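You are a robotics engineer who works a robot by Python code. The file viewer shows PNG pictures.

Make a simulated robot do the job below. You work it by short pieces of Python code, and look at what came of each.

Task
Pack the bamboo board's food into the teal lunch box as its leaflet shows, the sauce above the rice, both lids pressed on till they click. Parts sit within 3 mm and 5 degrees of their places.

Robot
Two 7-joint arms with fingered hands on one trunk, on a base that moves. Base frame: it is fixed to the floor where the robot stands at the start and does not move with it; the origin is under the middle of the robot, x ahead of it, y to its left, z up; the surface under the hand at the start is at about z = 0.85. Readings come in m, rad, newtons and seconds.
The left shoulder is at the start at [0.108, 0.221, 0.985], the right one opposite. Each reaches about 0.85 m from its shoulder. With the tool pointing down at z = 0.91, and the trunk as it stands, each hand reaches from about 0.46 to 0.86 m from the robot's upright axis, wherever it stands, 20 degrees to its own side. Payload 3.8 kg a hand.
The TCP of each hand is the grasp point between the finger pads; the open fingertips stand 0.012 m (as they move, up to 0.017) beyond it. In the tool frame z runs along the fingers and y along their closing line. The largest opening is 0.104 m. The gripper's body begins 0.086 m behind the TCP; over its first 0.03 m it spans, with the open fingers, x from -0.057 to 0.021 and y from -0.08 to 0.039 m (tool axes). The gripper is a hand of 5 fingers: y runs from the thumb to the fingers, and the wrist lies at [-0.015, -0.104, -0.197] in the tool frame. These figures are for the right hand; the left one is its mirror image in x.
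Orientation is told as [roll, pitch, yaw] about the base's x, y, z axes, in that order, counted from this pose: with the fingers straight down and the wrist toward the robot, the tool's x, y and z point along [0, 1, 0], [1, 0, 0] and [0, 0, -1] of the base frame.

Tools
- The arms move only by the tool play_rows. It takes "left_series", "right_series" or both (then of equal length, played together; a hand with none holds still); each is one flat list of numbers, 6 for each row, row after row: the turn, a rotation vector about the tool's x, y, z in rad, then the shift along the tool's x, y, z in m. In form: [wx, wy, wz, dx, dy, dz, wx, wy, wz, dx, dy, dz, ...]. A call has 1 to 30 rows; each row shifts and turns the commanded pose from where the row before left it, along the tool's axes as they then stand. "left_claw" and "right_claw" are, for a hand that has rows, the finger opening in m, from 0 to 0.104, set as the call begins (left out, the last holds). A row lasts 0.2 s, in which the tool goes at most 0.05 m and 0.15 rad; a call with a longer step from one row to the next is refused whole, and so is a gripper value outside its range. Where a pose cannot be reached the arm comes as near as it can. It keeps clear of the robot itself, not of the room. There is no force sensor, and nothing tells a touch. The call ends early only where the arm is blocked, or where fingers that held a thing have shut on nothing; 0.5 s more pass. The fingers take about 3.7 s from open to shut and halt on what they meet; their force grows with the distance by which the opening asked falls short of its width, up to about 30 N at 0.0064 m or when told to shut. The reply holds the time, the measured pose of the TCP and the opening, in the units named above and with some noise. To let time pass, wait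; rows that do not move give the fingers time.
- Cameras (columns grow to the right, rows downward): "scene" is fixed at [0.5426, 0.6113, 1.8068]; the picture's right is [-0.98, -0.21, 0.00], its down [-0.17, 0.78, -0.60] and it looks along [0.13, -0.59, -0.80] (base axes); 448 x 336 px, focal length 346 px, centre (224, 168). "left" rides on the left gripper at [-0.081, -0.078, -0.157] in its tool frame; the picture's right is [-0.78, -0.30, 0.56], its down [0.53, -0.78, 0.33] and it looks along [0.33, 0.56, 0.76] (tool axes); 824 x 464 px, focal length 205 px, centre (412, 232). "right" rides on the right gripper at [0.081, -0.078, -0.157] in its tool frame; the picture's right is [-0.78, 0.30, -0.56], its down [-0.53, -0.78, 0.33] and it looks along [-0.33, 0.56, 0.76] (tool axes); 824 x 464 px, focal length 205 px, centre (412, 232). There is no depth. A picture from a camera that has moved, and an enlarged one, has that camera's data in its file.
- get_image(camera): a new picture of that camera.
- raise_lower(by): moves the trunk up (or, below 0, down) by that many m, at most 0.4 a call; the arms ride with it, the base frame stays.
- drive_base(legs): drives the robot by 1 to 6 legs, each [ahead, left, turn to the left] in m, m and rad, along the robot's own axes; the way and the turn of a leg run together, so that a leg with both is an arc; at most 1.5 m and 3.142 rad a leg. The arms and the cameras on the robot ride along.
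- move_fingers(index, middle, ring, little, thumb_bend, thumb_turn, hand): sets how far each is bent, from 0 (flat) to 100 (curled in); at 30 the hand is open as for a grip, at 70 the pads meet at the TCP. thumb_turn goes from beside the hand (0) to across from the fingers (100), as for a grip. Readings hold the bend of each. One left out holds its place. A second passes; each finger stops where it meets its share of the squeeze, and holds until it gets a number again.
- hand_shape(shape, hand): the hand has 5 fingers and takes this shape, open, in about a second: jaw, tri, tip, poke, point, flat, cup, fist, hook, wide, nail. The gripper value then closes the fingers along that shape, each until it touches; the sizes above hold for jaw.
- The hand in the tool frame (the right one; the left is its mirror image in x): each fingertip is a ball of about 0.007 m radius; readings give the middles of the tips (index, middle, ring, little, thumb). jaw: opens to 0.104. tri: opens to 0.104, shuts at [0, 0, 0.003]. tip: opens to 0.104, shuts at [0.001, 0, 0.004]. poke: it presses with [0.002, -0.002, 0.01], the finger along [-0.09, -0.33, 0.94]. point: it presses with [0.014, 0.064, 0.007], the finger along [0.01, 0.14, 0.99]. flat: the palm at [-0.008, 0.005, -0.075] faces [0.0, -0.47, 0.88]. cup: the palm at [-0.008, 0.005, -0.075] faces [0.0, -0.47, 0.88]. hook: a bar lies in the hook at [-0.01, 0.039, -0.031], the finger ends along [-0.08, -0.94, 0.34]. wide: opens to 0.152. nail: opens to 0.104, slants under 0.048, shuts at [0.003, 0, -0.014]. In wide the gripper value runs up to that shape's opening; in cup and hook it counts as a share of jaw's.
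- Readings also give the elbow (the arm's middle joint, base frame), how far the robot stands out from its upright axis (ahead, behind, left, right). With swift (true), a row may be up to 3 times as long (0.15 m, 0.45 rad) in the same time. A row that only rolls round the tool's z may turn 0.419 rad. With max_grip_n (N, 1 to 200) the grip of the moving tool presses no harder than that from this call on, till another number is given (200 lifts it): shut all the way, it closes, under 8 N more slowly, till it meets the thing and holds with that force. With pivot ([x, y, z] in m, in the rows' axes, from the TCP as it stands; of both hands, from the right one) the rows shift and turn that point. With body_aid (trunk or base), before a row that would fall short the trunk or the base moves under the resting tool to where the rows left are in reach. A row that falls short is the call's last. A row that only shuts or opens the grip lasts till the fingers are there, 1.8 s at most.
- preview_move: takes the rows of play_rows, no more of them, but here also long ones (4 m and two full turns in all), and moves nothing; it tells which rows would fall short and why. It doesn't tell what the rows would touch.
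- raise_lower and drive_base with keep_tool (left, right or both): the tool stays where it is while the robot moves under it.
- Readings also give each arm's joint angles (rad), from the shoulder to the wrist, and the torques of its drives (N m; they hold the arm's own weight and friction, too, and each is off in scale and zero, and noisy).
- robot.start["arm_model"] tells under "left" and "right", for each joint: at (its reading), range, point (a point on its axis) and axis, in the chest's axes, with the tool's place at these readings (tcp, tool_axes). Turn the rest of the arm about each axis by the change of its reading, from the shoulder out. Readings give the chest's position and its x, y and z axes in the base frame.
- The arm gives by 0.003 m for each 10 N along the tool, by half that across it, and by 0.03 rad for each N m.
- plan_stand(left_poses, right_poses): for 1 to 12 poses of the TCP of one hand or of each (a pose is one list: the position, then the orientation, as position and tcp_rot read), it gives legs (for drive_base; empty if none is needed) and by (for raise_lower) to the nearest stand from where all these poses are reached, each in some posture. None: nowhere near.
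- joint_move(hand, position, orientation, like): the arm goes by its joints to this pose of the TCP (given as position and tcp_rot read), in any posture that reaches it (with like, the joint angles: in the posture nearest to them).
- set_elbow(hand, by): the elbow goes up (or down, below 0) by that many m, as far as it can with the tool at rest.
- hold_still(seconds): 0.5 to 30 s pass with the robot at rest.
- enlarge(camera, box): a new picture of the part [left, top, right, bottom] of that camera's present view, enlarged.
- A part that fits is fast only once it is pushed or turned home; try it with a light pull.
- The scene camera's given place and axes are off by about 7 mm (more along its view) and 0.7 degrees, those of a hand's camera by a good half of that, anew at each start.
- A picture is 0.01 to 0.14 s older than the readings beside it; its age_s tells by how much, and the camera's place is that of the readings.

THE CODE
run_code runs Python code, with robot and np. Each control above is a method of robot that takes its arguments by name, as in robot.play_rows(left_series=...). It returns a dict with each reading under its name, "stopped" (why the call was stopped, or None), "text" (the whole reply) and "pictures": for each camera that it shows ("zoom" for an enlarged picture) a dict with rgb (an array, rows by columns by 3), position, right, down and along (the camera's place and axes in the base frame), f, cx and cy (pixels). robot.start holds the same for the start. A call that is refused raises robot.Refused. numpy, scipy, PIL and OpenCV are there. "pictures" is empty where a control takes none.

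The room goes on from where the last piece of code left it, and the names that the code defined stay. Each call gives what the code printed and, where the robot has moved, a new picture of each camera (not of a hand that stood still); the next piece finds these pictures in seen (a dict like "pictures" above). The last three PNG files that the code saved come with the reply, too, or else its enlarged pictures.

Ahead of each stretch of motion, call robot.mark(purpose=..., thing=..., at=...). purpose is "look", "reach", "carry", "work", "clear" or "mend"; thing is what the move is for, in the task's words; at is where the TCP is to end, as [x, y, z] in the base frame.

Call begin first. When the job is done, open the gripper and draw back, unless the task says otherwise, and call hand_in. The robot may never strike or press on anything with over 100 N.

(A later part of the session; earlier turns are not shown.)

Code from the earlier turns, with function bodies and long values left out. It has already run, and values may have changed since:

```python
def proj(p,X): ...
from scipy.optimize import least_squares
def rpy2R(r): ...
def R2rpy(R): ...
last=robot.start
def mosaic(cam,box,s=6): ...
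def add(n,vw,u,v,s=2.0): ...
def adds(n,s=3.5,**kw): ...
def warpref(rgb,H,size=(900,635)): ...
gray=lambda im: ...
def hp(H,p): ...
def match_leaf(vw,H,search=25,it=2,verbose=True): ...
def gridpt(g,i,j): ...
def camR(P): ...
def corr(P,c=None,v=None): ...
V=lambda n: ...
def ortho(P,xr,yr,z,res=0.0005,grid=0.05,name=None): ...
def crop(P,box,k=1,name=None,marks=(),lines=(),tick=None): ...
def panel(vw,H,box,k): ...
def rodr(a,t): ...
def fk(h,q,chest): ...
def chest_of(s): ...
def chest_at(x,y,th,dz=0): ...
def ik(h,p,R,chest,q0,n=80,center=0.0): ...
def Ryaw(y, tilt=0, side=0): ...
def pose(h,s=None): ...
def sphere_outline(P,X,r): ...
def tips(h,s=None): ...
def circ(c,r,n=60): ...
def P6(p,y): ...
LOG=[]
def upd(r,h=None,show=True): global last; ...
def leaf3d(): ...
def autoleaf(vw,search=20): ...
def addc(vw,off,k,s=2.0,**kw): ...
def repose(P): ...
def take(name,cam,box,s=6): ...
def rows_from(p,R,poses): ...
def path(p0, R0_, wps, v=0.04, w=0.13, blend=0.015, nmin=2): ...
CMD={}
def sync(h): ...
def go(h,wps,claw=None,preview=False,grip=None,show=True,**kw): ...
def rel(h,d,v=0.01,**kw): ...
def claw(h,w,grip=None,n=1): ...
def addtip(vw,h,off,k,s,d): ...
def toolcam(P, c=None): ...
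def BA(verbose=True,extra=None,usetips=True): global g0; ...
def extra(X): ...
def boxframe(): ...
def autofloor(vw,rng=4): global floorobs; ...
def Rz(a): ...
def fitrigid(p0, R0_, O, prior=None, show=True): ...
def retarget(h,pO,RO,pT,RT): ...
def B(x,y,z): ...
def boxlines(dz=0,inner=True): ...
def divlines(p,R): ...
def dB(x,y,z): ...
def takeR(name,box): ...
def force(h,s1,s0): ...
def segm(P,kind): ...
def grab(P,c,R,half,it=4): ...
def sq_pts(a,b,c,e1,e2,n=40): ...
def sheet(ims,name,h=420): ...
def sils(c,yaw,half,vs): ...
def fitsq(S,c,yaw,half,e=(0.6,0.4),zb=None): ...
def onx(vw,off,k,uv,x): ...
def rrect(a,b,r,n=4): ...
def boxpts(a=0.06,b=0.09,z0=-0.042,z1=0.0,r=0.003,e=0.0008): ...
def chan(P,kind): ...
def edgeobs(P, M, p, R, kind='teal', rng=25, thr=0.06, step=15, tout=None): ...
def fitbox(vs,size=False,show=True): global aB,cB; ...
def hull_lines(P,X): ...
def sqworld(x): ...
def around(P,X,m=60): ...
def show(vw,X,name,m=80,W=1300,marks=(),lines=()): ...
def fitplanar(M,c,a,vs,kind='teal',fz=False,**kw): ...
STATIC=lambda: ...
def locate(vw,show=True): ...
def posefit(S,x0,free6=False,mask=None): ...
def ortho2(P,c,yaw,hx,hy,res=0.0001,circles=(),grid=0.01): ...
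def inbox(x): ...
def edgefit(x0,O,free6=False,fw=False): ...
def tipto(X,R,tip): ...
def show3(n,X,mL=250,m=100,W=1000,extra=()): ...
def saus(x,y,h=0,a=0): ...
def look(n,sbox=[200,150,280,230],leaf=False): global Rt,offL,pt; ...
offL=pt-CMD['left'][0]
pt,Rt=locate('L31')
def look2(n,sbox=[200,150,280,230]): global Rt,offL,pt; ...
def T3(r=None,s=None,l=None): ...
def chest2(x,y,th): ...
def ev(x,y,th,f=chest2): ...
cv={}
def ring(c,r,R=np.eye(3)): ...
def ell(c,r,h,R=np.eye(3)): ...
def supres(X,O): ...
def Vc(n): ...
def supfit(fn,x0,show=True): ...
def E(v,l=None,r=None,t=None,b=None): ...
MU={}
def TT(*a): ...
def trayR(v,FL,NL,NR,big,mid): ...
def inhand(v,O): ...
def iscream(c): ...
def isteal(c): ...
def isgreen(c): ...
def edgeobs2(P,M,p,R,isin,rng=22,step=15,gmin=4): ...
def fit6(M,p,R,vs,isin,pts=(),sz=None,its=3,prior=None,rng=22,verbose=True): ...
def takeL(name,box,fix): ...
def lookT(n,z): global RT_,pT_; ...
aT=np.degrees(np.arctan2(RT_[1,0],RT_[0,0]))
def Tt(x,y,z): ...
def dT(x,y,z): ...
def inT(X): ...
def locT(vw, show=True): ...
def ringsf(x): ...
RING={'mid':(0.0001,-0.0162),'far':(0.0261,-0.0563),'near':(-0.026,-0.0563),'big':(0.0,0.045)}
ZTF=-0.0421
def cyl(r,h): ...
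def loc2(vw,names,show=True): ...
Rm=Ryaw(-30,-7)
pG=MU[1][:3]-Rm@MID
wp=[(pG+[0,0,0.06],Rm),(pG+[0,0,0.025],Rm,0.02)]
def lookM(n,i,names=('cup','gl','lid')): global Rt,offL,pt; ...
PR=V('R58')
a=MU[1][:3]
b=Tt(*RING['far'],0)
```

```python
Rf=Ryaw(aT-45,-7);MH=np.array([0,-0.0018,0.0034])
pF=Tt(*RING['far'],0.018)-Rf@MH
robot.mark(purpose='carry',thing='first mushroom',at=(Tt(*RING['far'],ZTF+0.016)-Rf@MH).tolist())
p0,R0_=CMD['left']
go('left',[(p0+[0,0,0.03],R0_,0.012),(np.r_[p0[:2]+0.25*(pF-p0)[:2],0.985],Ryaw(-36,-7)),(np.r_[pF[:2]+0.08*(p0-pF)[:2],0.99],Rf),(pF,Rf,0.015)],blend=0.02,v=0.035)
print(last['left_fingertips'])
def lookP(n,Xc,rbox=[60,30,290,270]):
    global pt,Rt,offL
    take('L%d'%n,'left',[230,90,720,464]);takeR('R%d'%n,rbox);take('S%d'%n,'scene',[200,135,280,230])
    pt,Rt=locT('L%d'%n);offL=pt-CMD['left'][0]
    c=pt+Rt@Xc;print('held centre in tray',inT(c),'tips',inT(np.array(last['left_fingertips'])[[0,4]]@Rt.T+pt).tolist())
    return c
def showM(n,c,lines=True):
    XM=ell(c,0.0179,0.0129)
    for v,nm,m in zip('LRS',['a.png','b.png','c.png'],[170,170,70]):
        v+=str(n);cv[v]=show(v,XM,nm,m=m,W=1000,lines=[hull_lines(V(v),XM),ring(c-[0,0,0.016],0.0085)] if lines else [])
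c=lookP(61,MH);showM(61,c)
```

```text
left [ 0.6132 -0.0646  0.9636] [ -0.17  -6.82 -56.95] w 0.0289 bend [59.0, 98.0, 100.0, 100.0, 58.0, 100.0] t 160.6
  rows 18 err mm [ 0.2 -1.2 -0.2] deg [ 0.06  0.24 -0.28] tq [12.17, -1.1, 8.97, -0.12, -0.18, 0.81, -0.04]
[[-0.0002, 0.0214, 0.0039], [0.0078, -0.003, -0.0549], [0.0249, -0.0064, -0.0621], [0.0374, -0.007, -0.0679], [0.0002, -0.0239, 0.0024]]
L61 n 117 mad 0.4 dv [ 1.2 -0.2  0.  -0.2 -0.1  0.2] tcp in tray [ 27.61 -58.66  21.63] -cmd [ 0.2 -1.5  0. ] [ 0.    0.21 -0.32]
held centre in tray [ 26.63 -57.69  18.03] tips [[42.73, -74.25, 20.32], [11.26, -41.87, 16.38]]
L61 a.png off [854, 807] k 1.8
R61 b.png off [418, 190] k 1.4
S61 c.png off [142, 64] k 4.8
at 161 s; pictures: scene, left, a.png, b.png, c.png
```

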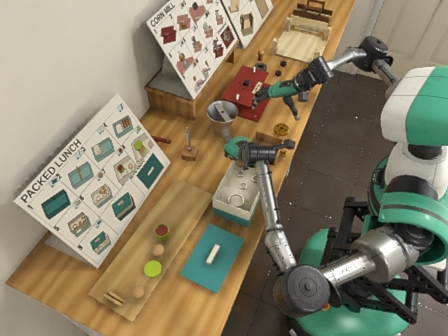

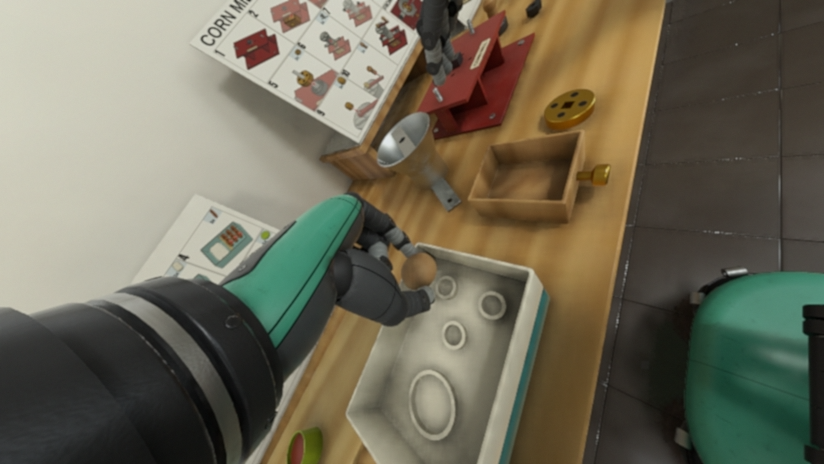

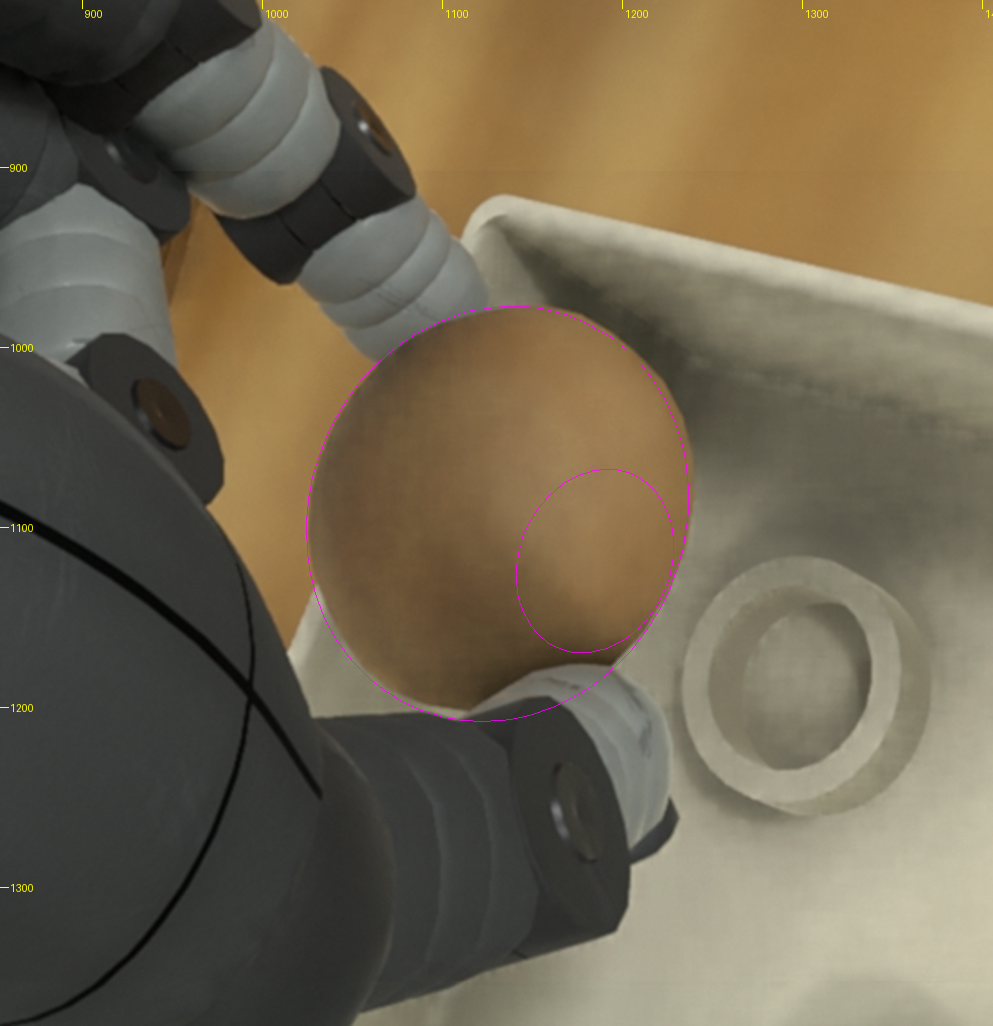

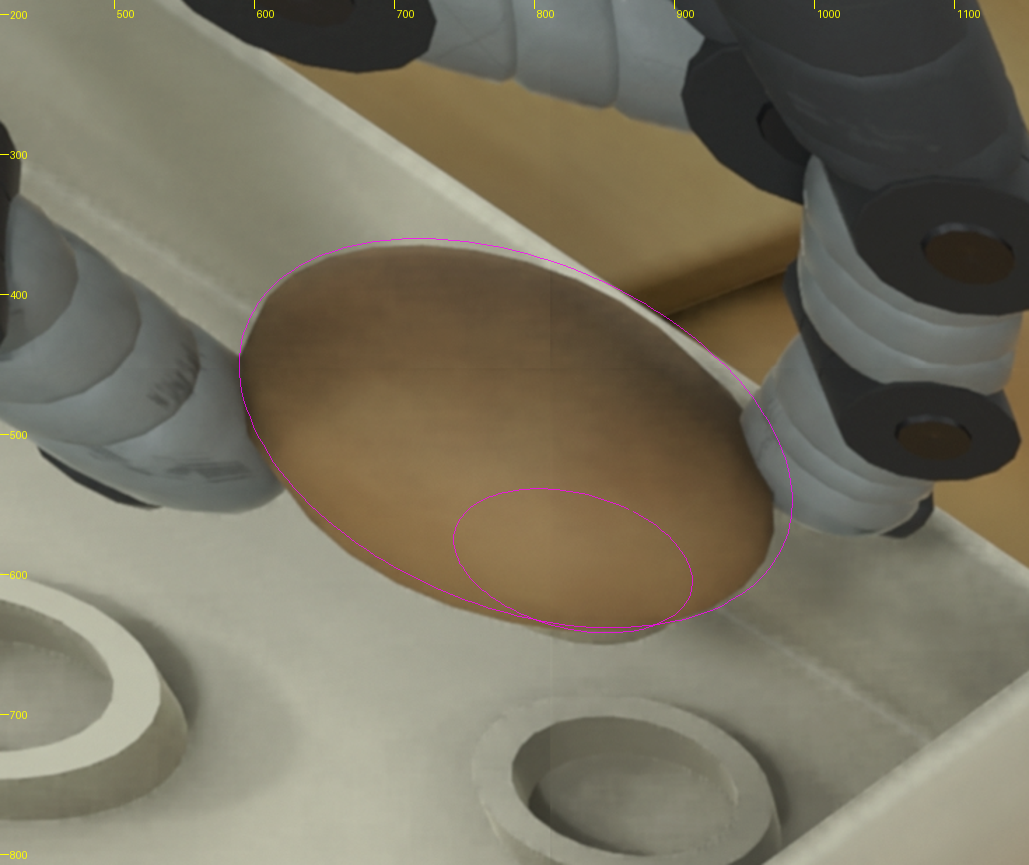

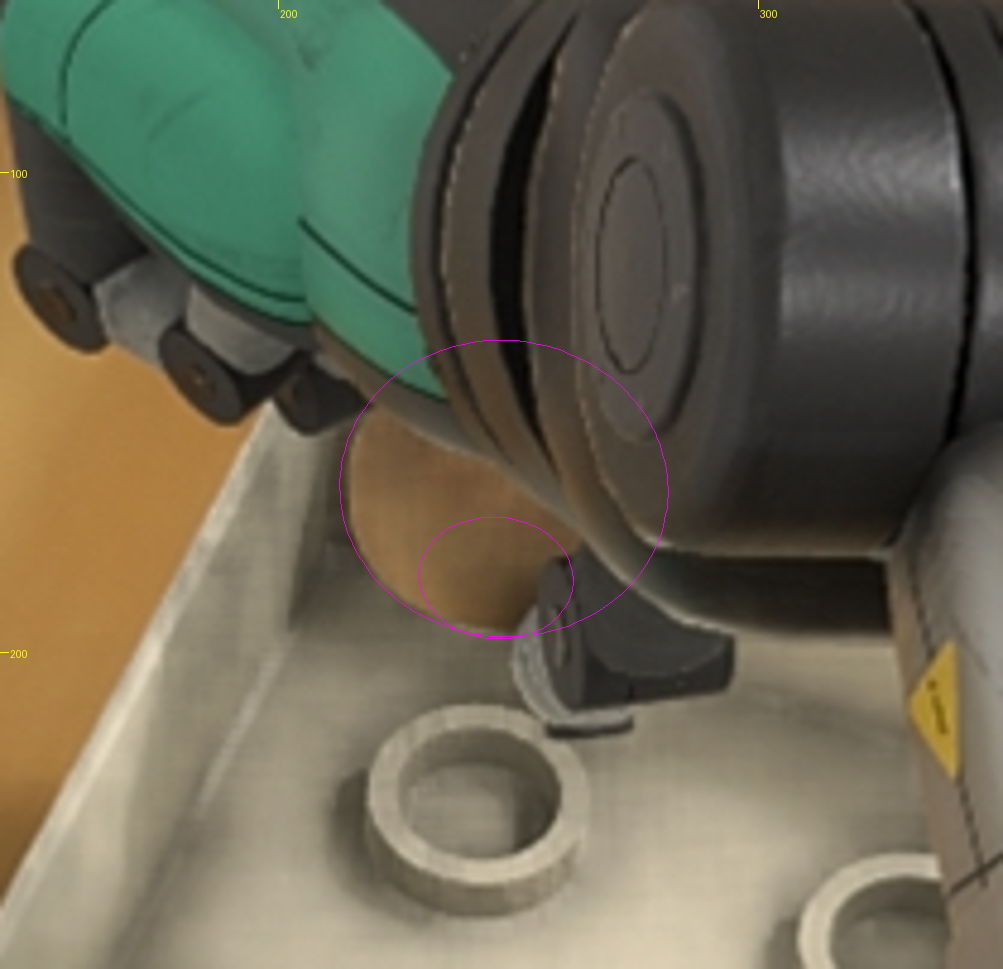

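```python
def mush(c,yaw,sq=0.0): 
    return (ell([0,0,0],0.0179,0.0129)*[1-sq,1+sq/3,1+sq/3])@Rz(yaw).T+c
x=supfit(lambda x:[(mush(x[:3],aT-45,x[3]*10),[E('R61',243,774,245,630),E('L61',307,694,305,712),E('S61',349,b=630)])],np.r_[c,0.003])
print(inT(x[:3]),'tool',((x[:3]-pt)@Rt*1000).round(1))
for rs in (0.008,0.0085,0.009):
    y=supfit(lambda y:[(ring(x[:3]+Rz(aT-45)@[0,y[0],-0.0162],rs),[E('R61',b=644)])],[0.0])
cM=x[:3]
```

```text
[ 0.6114 -0.0639  0.9608  0.0043] res [ 0.2  2.3 -5.   2.8  1.3  2.   1.3  0.6 -0.   0.2]
[ 25.64 -58.04  18.61] tool [-1.  -2.2  2.8]
[-0.0012] res [0.]
[-0.0007] res [-0.]
[-0.0002] res [0.]
at 161 s; pictures: none, as the robot has not moved
```

```python
MH=Rt.T@(cM-pt)
rel('left',Tt(0.0262,-0.0563,-0.0168)-cM,v=0.012)
c=lookP(62,MH);showM(62,c)
```

```text
left [ 0.6135 -0.0619  0.9272] [ -0.29  -6.76 -56.89] w 0.0289 bend [59.0, 98.0, 100.0, 100.0, 58.0, 100.0] t 161.9
  rows 4 err mm [-0.4 -0.1 -1.1] deg [ 0.04  0.37 -0.23] tq [11.97, -0.55, 8.81, 0.25, -0.04, 0.86, -0.14]
L62 n 113 mad 0.47 dv [ 0.5 -1.   0.8 -0.1 -1.2  0.8] tcp in tray [ 28.05 -56.98 -14.77] -cmd [ 0.1 -1.5 -1. ] [ 0.04  0.25 -0.3 ]
held centre in tray [ 26.07 -56.35 -17.78] tips [[43.18, -72.55, -16.1], [11.69, -40.18, -20.0]]
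L62 a.png off [857, 805] k 1.8
R62 b.png off [500, 390] k 1.5
S62 c.png off [140, 108] k 4.9
at 162 s; pictures: scene, left, a.png, b.png, c.png
```

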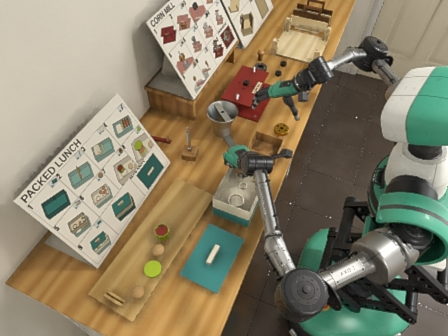

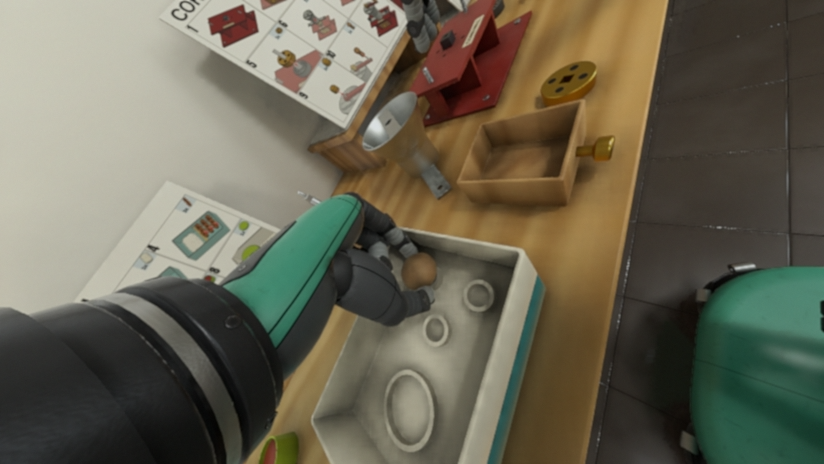

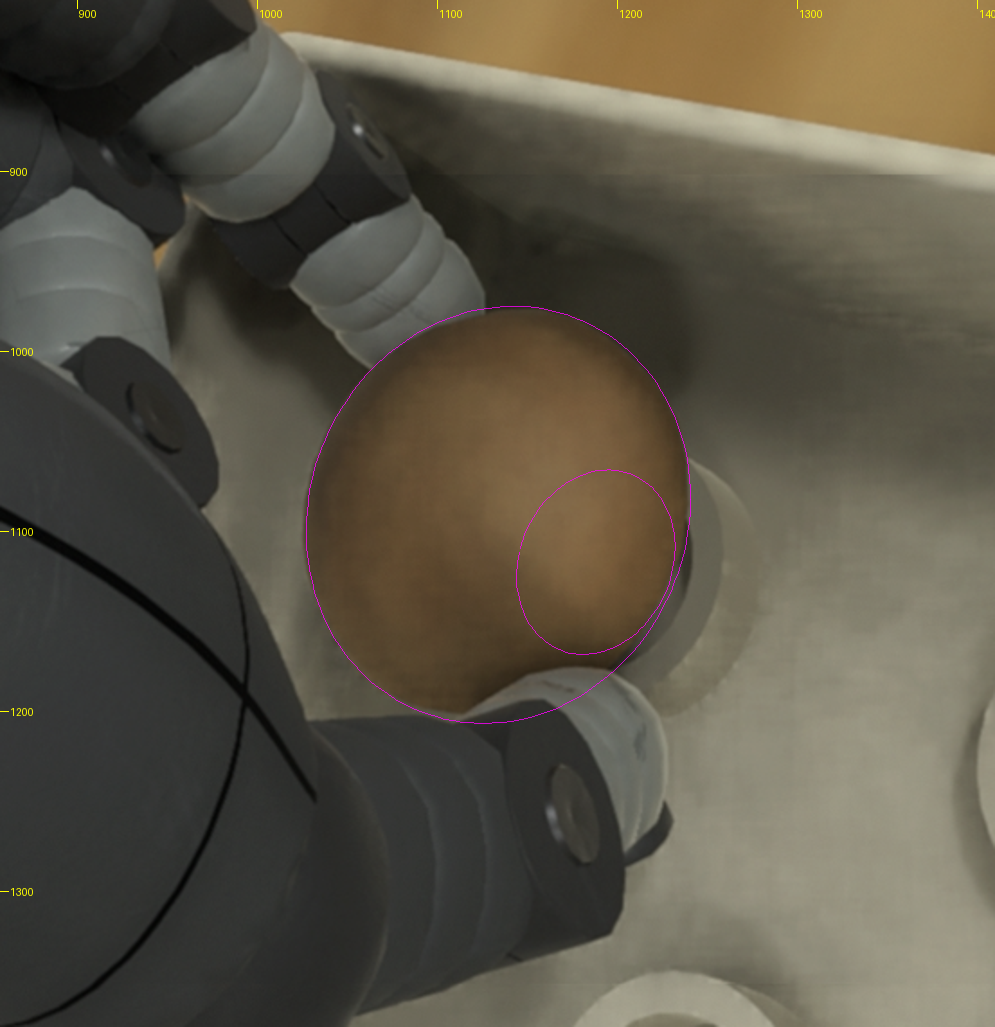

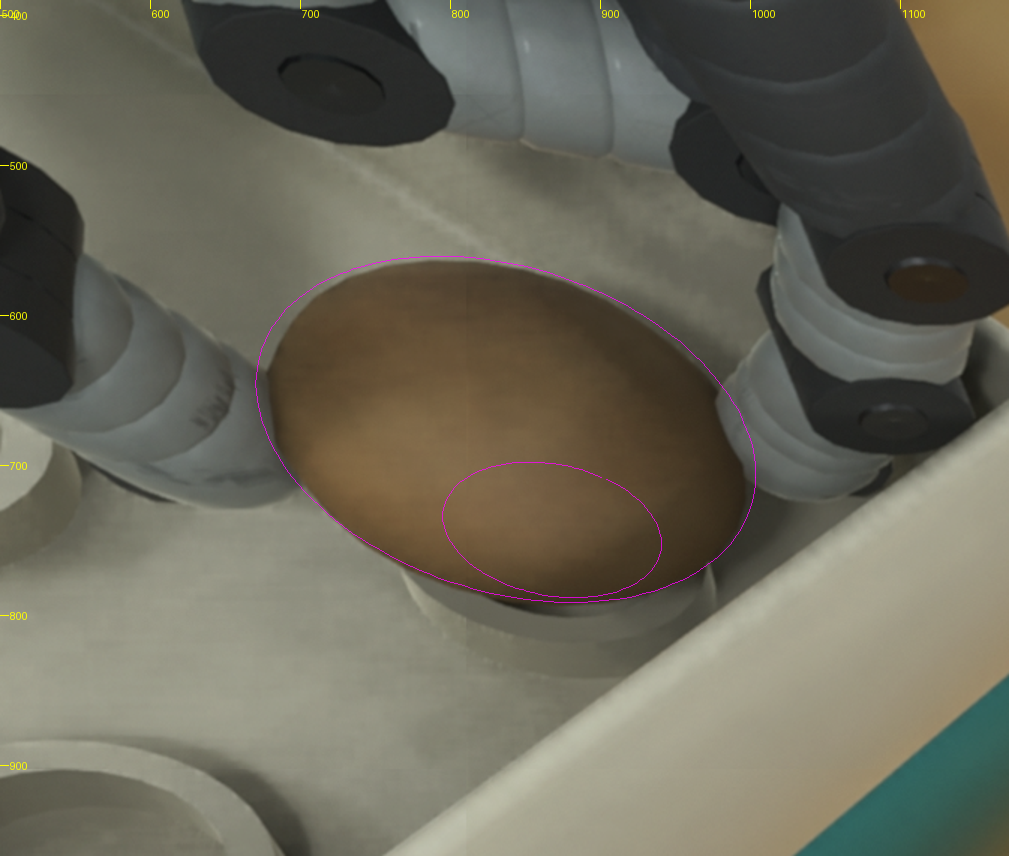

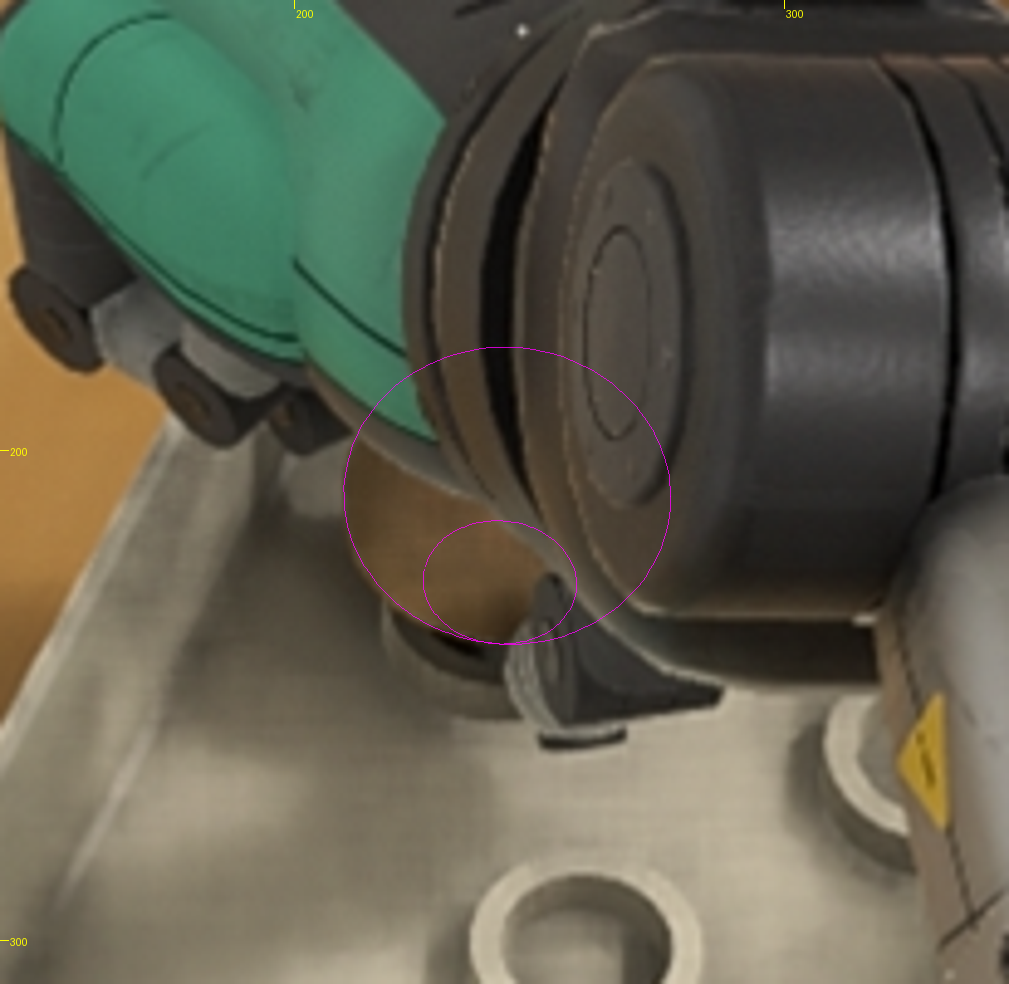

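```python
rel('left',dT(0.0002,0.0002,-0.0082),v=0.003);print(force('left',LOG[-1],LOG[-2]))
c=lookP(63,MH);showM(63,c)
```

```text
left [ 0.6143 -0.0608  0.9196] [ -0.34  -6.88 -56.84] w 0.0289 bend [59.0, 98.0, 100.0, 100.0, 58.0, 100.0] t 162.8
  rows 3 err mm [ 0.2  0.9 -0.5] deg [-0.08  0.35 -0.18] tq [11.84, -0.2, 8.46, 0.63, -0.06, 0.59, -0.05]
[ 0.8938 -1.1464  0.1328]
L63 n 113 mad 0.45 dv [ 0.8 -0.4  1.9  0.5 -1.4  0. ] tcp in tray [ 27.66 -56.19 -22.  ] -cmd [-0.3 -0.8  0. ] [-0.03  0.26 -0.32]
held centre in tray [ 25.69 -55.56 -25.01] tips [[42.78, -71.77, -23.31], [11.31, -39.4, -27.25]]
L63 a.png off [857, 805] k 1.8
R63 b.png off [508, 422] k 1.5
S63 c.png off [139, 118] k 4.8
at 163 s; pictures: scene, left, a.png, b.png, c.png
```

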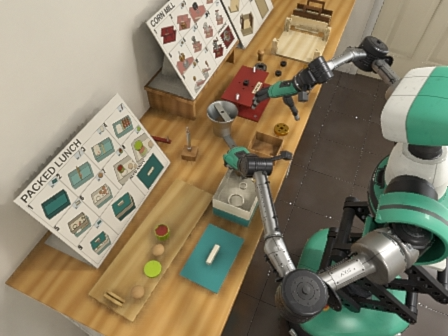

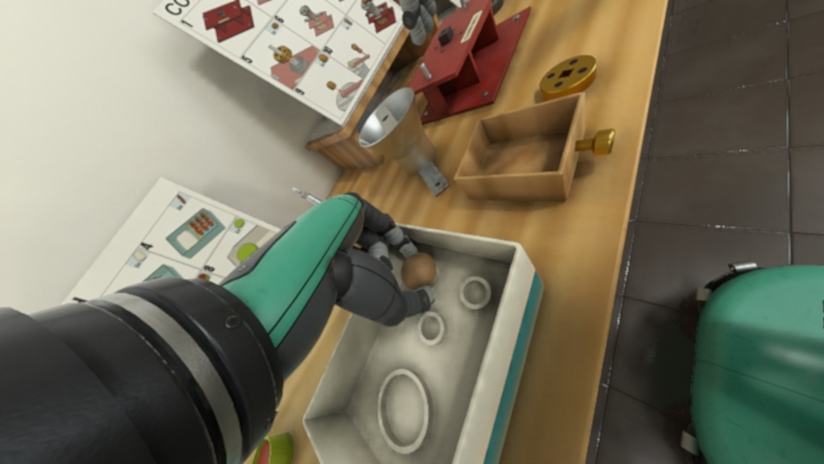

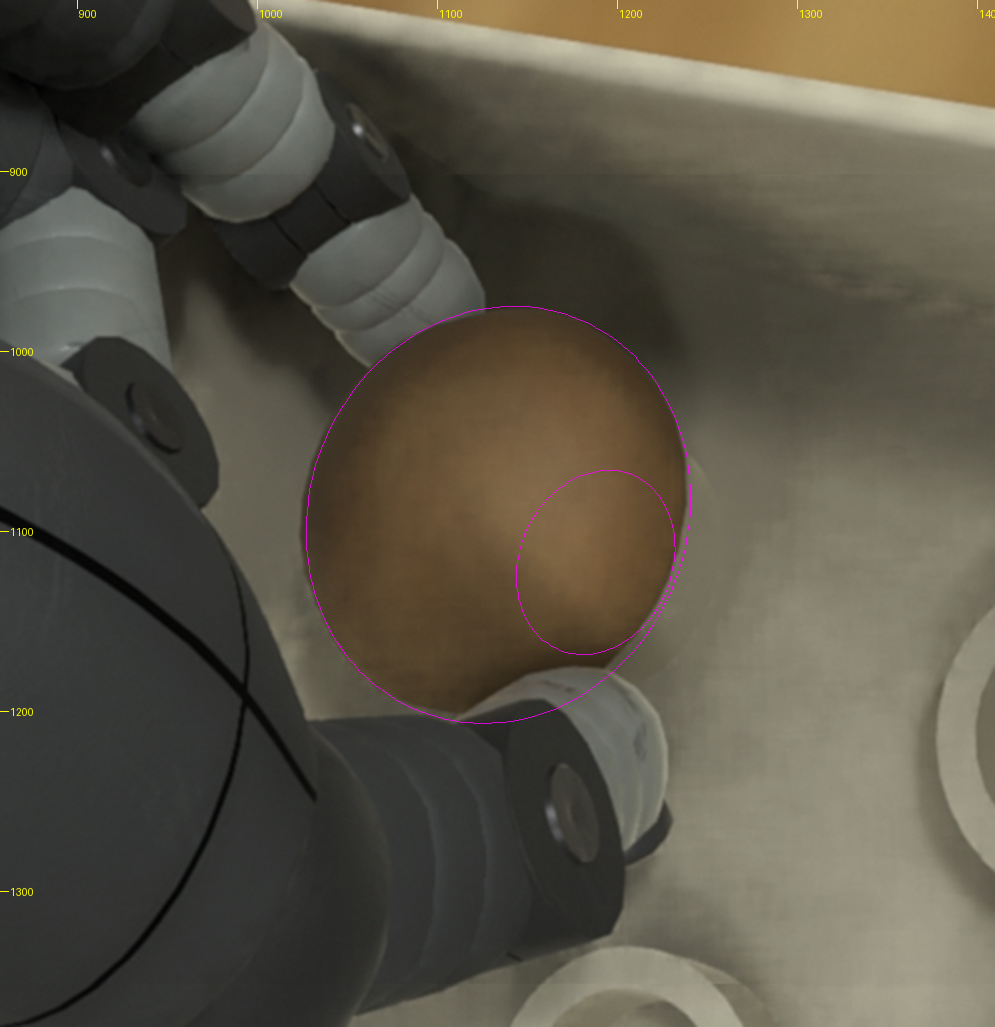

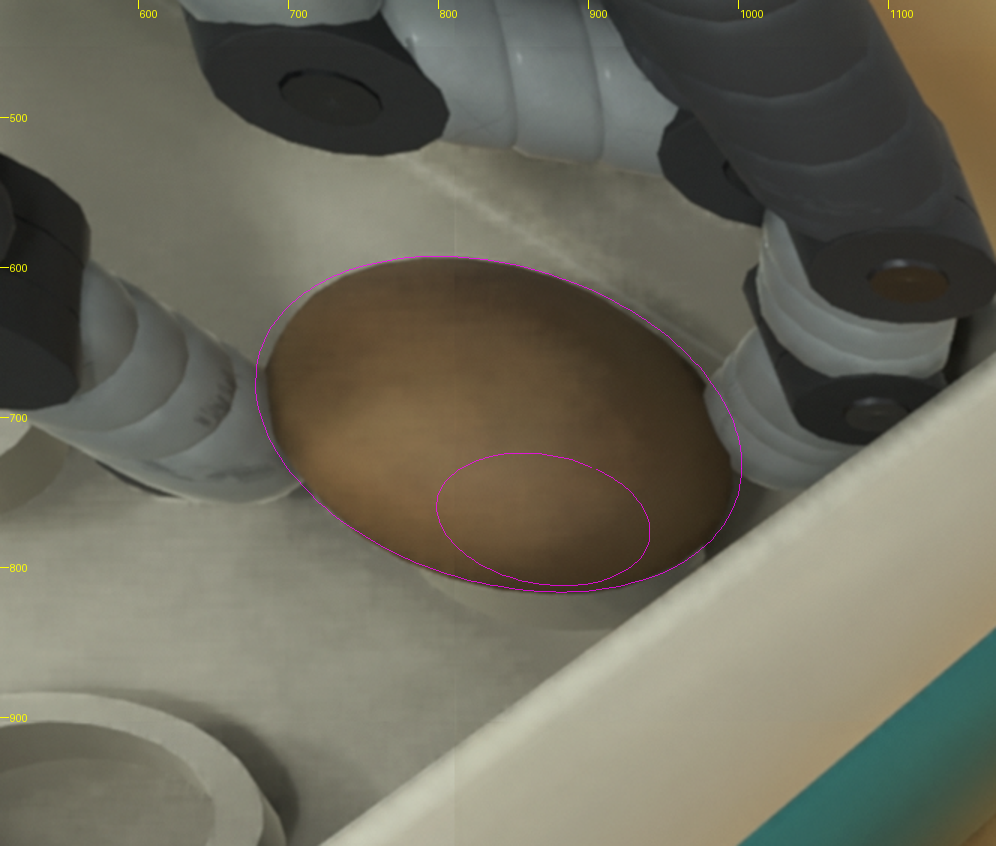

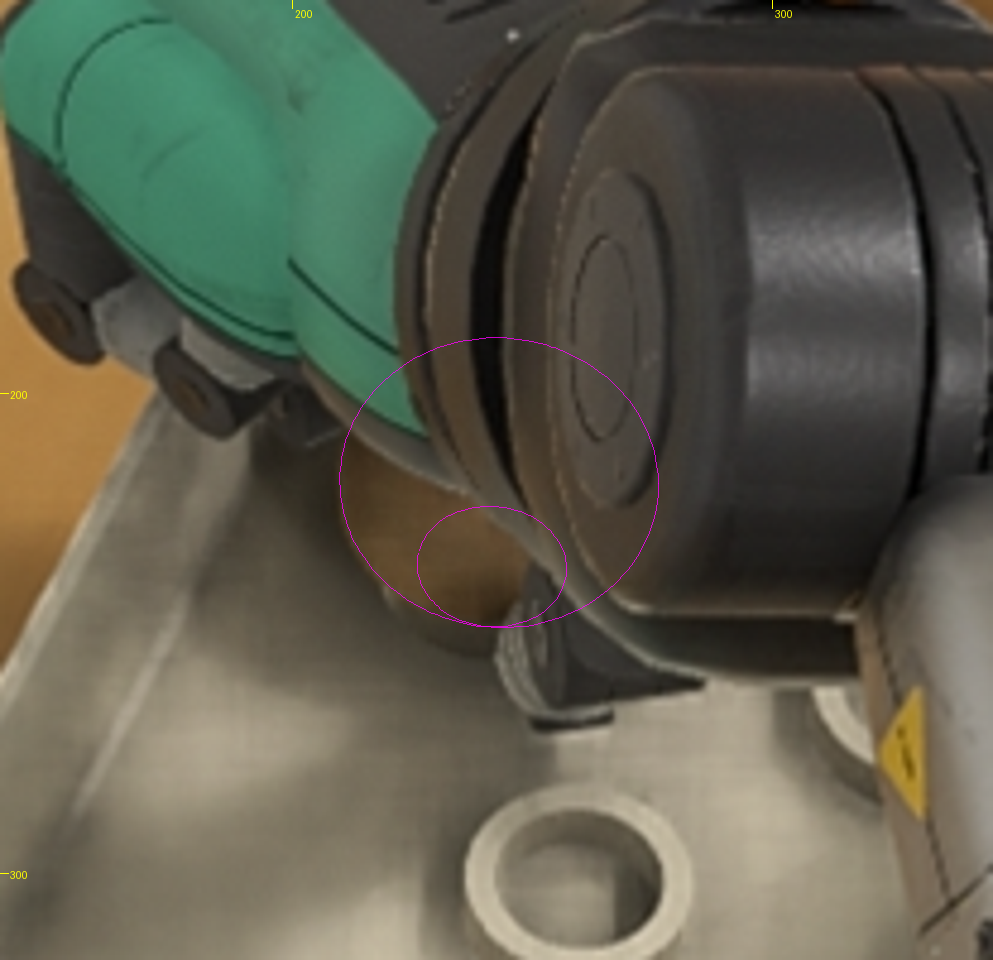

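```python
p0,R0_=CMD['left'];yh=Rz(aT-45)@[1,0,0]
robot.mark(purpose='clear',thing='first mushroom',at=(p0+[0,0,0.06]).tolist())
rel('left',-0.0022*yh,v=0.003,claw=0.040);print(last['left_fingertips'])
c=lookP(64,MH+[0,0.0022,0]);showM(64,Tt(*RING['far'],-0.0258))
```

```text
left [ 0.6132 -0.0585  0.9206] [ -0.29  -6.82 -56.95] w 0.036 bend [56.0, 98.0, 100.0, 100.0, 55.0, 100.0] t 163.7
  rows 2 err mm [0.3 1.3 0.5] deg [-0.    0.34 -0.29] tq [11.66, -0.59, 8.82, 0.42, -0.06, 0.73, -0.09]
[[-0.0001, 0.0249, 0.0042], [0.0078, -0.003, -0.0549], [0.0249, -0.0064, -0.0621], [0.0374, -0.007, -0.0679], [-0.0001, -0.0277, 0.0026]]
L64 n 114 mad 0.43 dv [ 0.2 -1.2  1.2  1.3 -1.4  1.3] tcp in tray [ 26.13 -54.63 -22.42] -cmd [-0.3 -0.8 -0.4] [ 0.01  0.26 -0.3 ]
held centre in tray [ 25.7  -55.55 -25.17] tips [[43.8, -72.63, -23.62], [6.92, -35.39, -28.31]]
L64 a.png off [856, 790] k 1.8
R64 b.png off [518, 428] k 1.5
S64 c.png off [139, 118] k 4.9
at 164 s; pictures: scene, left, a.png, b.png, c.png
```

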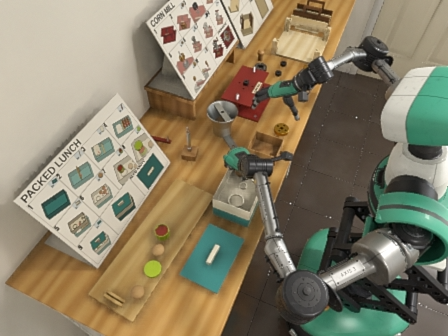

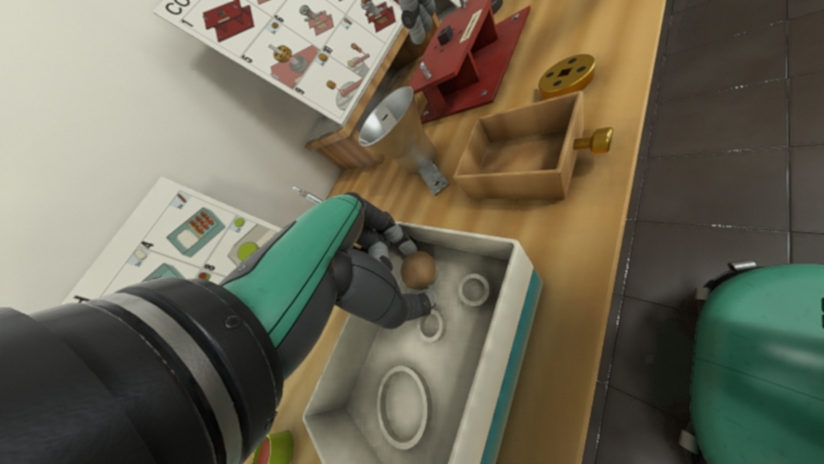

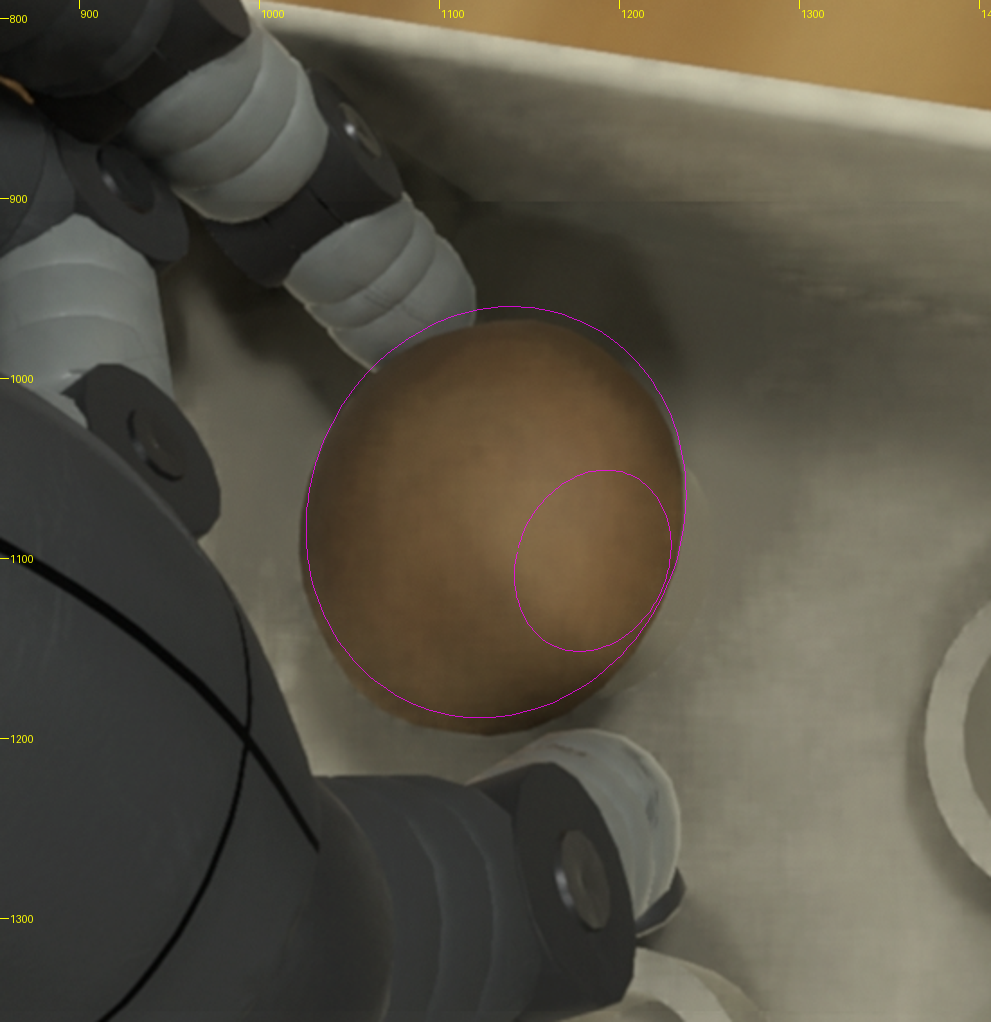

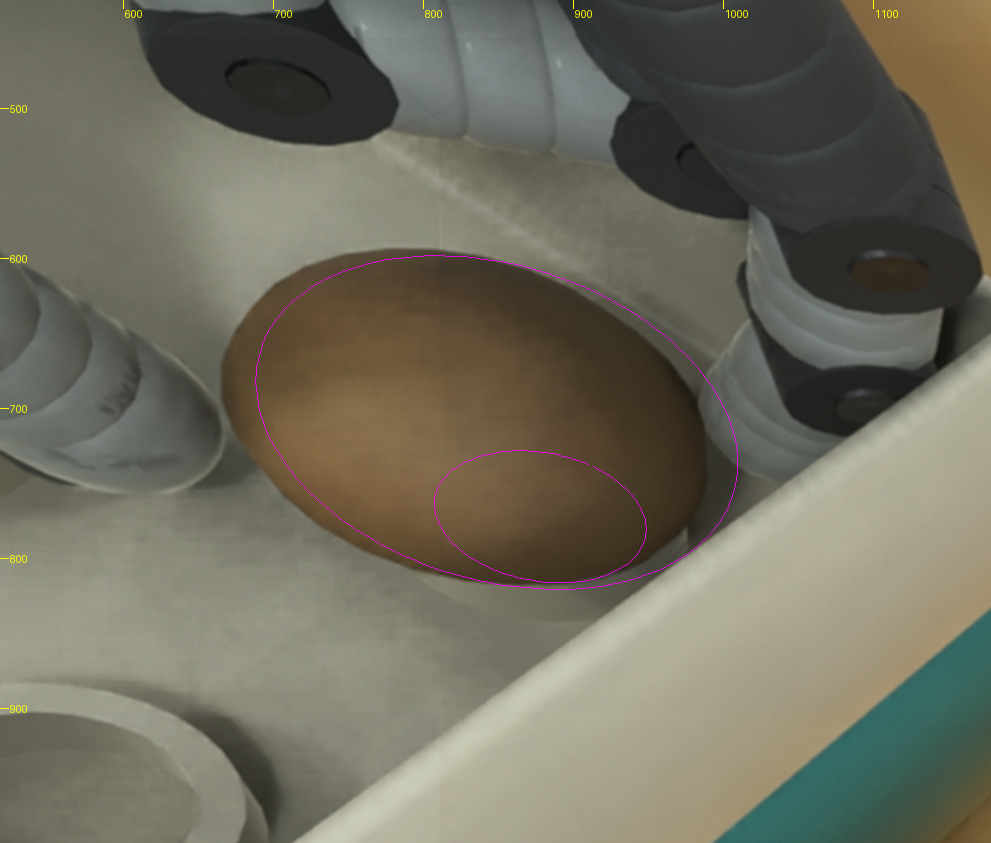

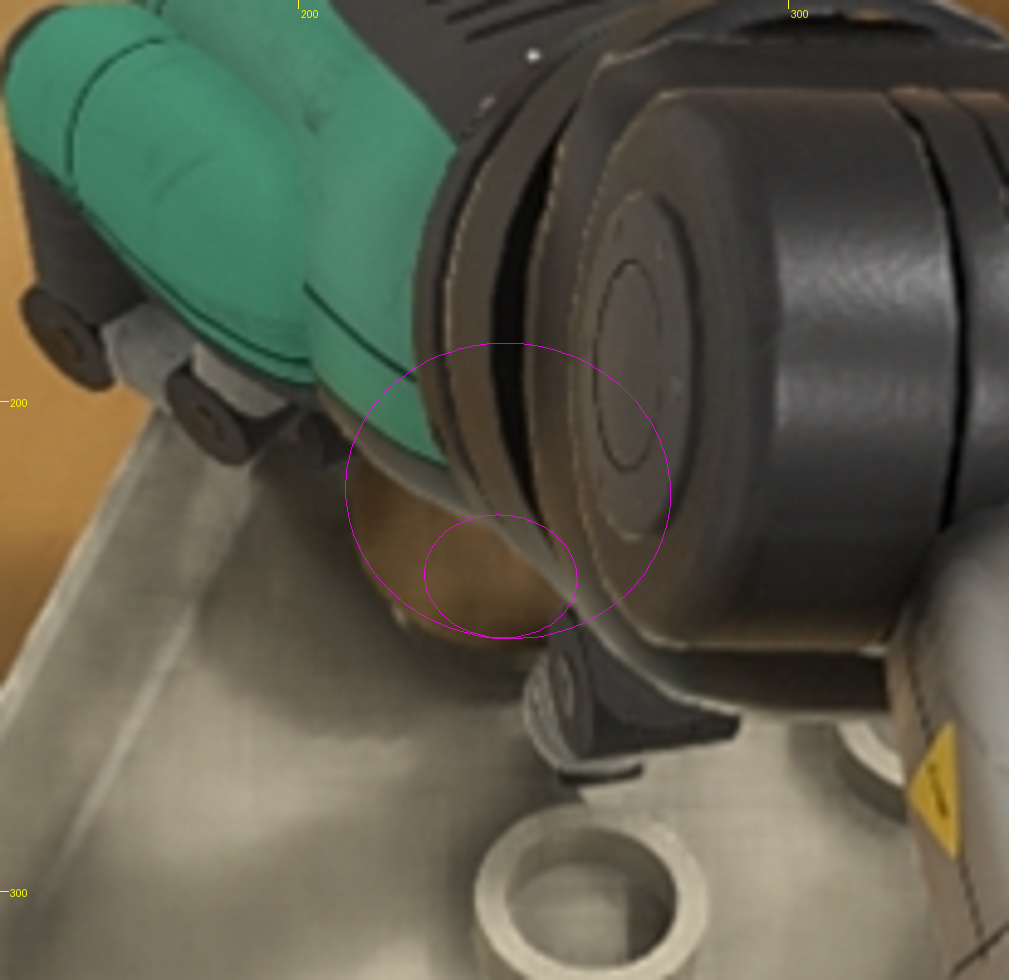

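```python
p0,R0_=CMD['left']
go('left',[(p0+0.0008*yh+[0,0,0.004],R0_,0.002),(p0+0.0008*yh+[0,0,0.02],R0_,0.01),(p0+dT(0.005,0.005,0.048),R0_,0.02)],claw=0.044,grip=20,blend=0.002)
def ismush(c):
    r,g,b=c;s=r+g+b+20;return (r-g)/s>0.05 and (r-b)/s>0.12
MM=ell([0,0,0],0.0179,0.0129)[::3]
def fitM(vs,c):
    for it in range(3):
        E_=[(V(v),edgeobs2(V(v),MM,c,np.eye(3),ismush,rng=22 if it<2 else 8,step=10,gmin=2)) for v in vs];E_=[e for e in E_ if e[1] is not None]
        s=least_squares(lambda x:np.concatenate([((proj(P,m+c+x)-u)*n).sum(1) for P,(m,u,n) in E_]),np.zeros(3),x_scale=0.001,loss='soft_l1',f_scale=1.5);c=c+s.x
    print('n',[len(e[1][0]) for e in E_],'mad',np.median(np.abs(s.fun)).round(2),'cap in tray',inT(c));return c
lookP(65,MH);c=fitM(['L65','R65','S65'],Tt(*RING['far'],-0.0258));showM(65,Tt(*RING['far'],-0.0258))
```

```text
left [ 0.6188 -0.0552  0.9682] [ -0.4   -6.82 -56.95] w 0.0439 bend [53.0, 93.0, 95.0, 96.0, 54.0, 100.0] t 165.5
  rows 7 err mm [-0.   0.8  0.1] deg [-0.07  0.43 -0.3 ] tq [12.01, -0.53, 8.85, 0.08, -0.02, 0.81, -0.11]
L65 n 132 mad 0.28 dv [ 0.4 -2.5 -2.4  0.  -1.4  0.4] tcp in tray [ 31.35 -49.59  26.5 ] -cmd [-0.1 -0.8  0.5] [-0.16  0.29 -0.14]
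held centre in tray [ 29.38 -48.98  23.48] tips [[51.69, -69.74, 26.37], [9.83, -28.86, 19.52]]
n [40, 59, 12] mad 1.19 cap in tray [ 24.95 -55.43 -25.36]
L65 a.png off [1051, 867] k 1.9
R65 b.png off [518, 428] k 1.5
S65 c.png off [139, 118] k 4.9
at 166 s; pictures: scene, left, a.png, b.png, c.png
```

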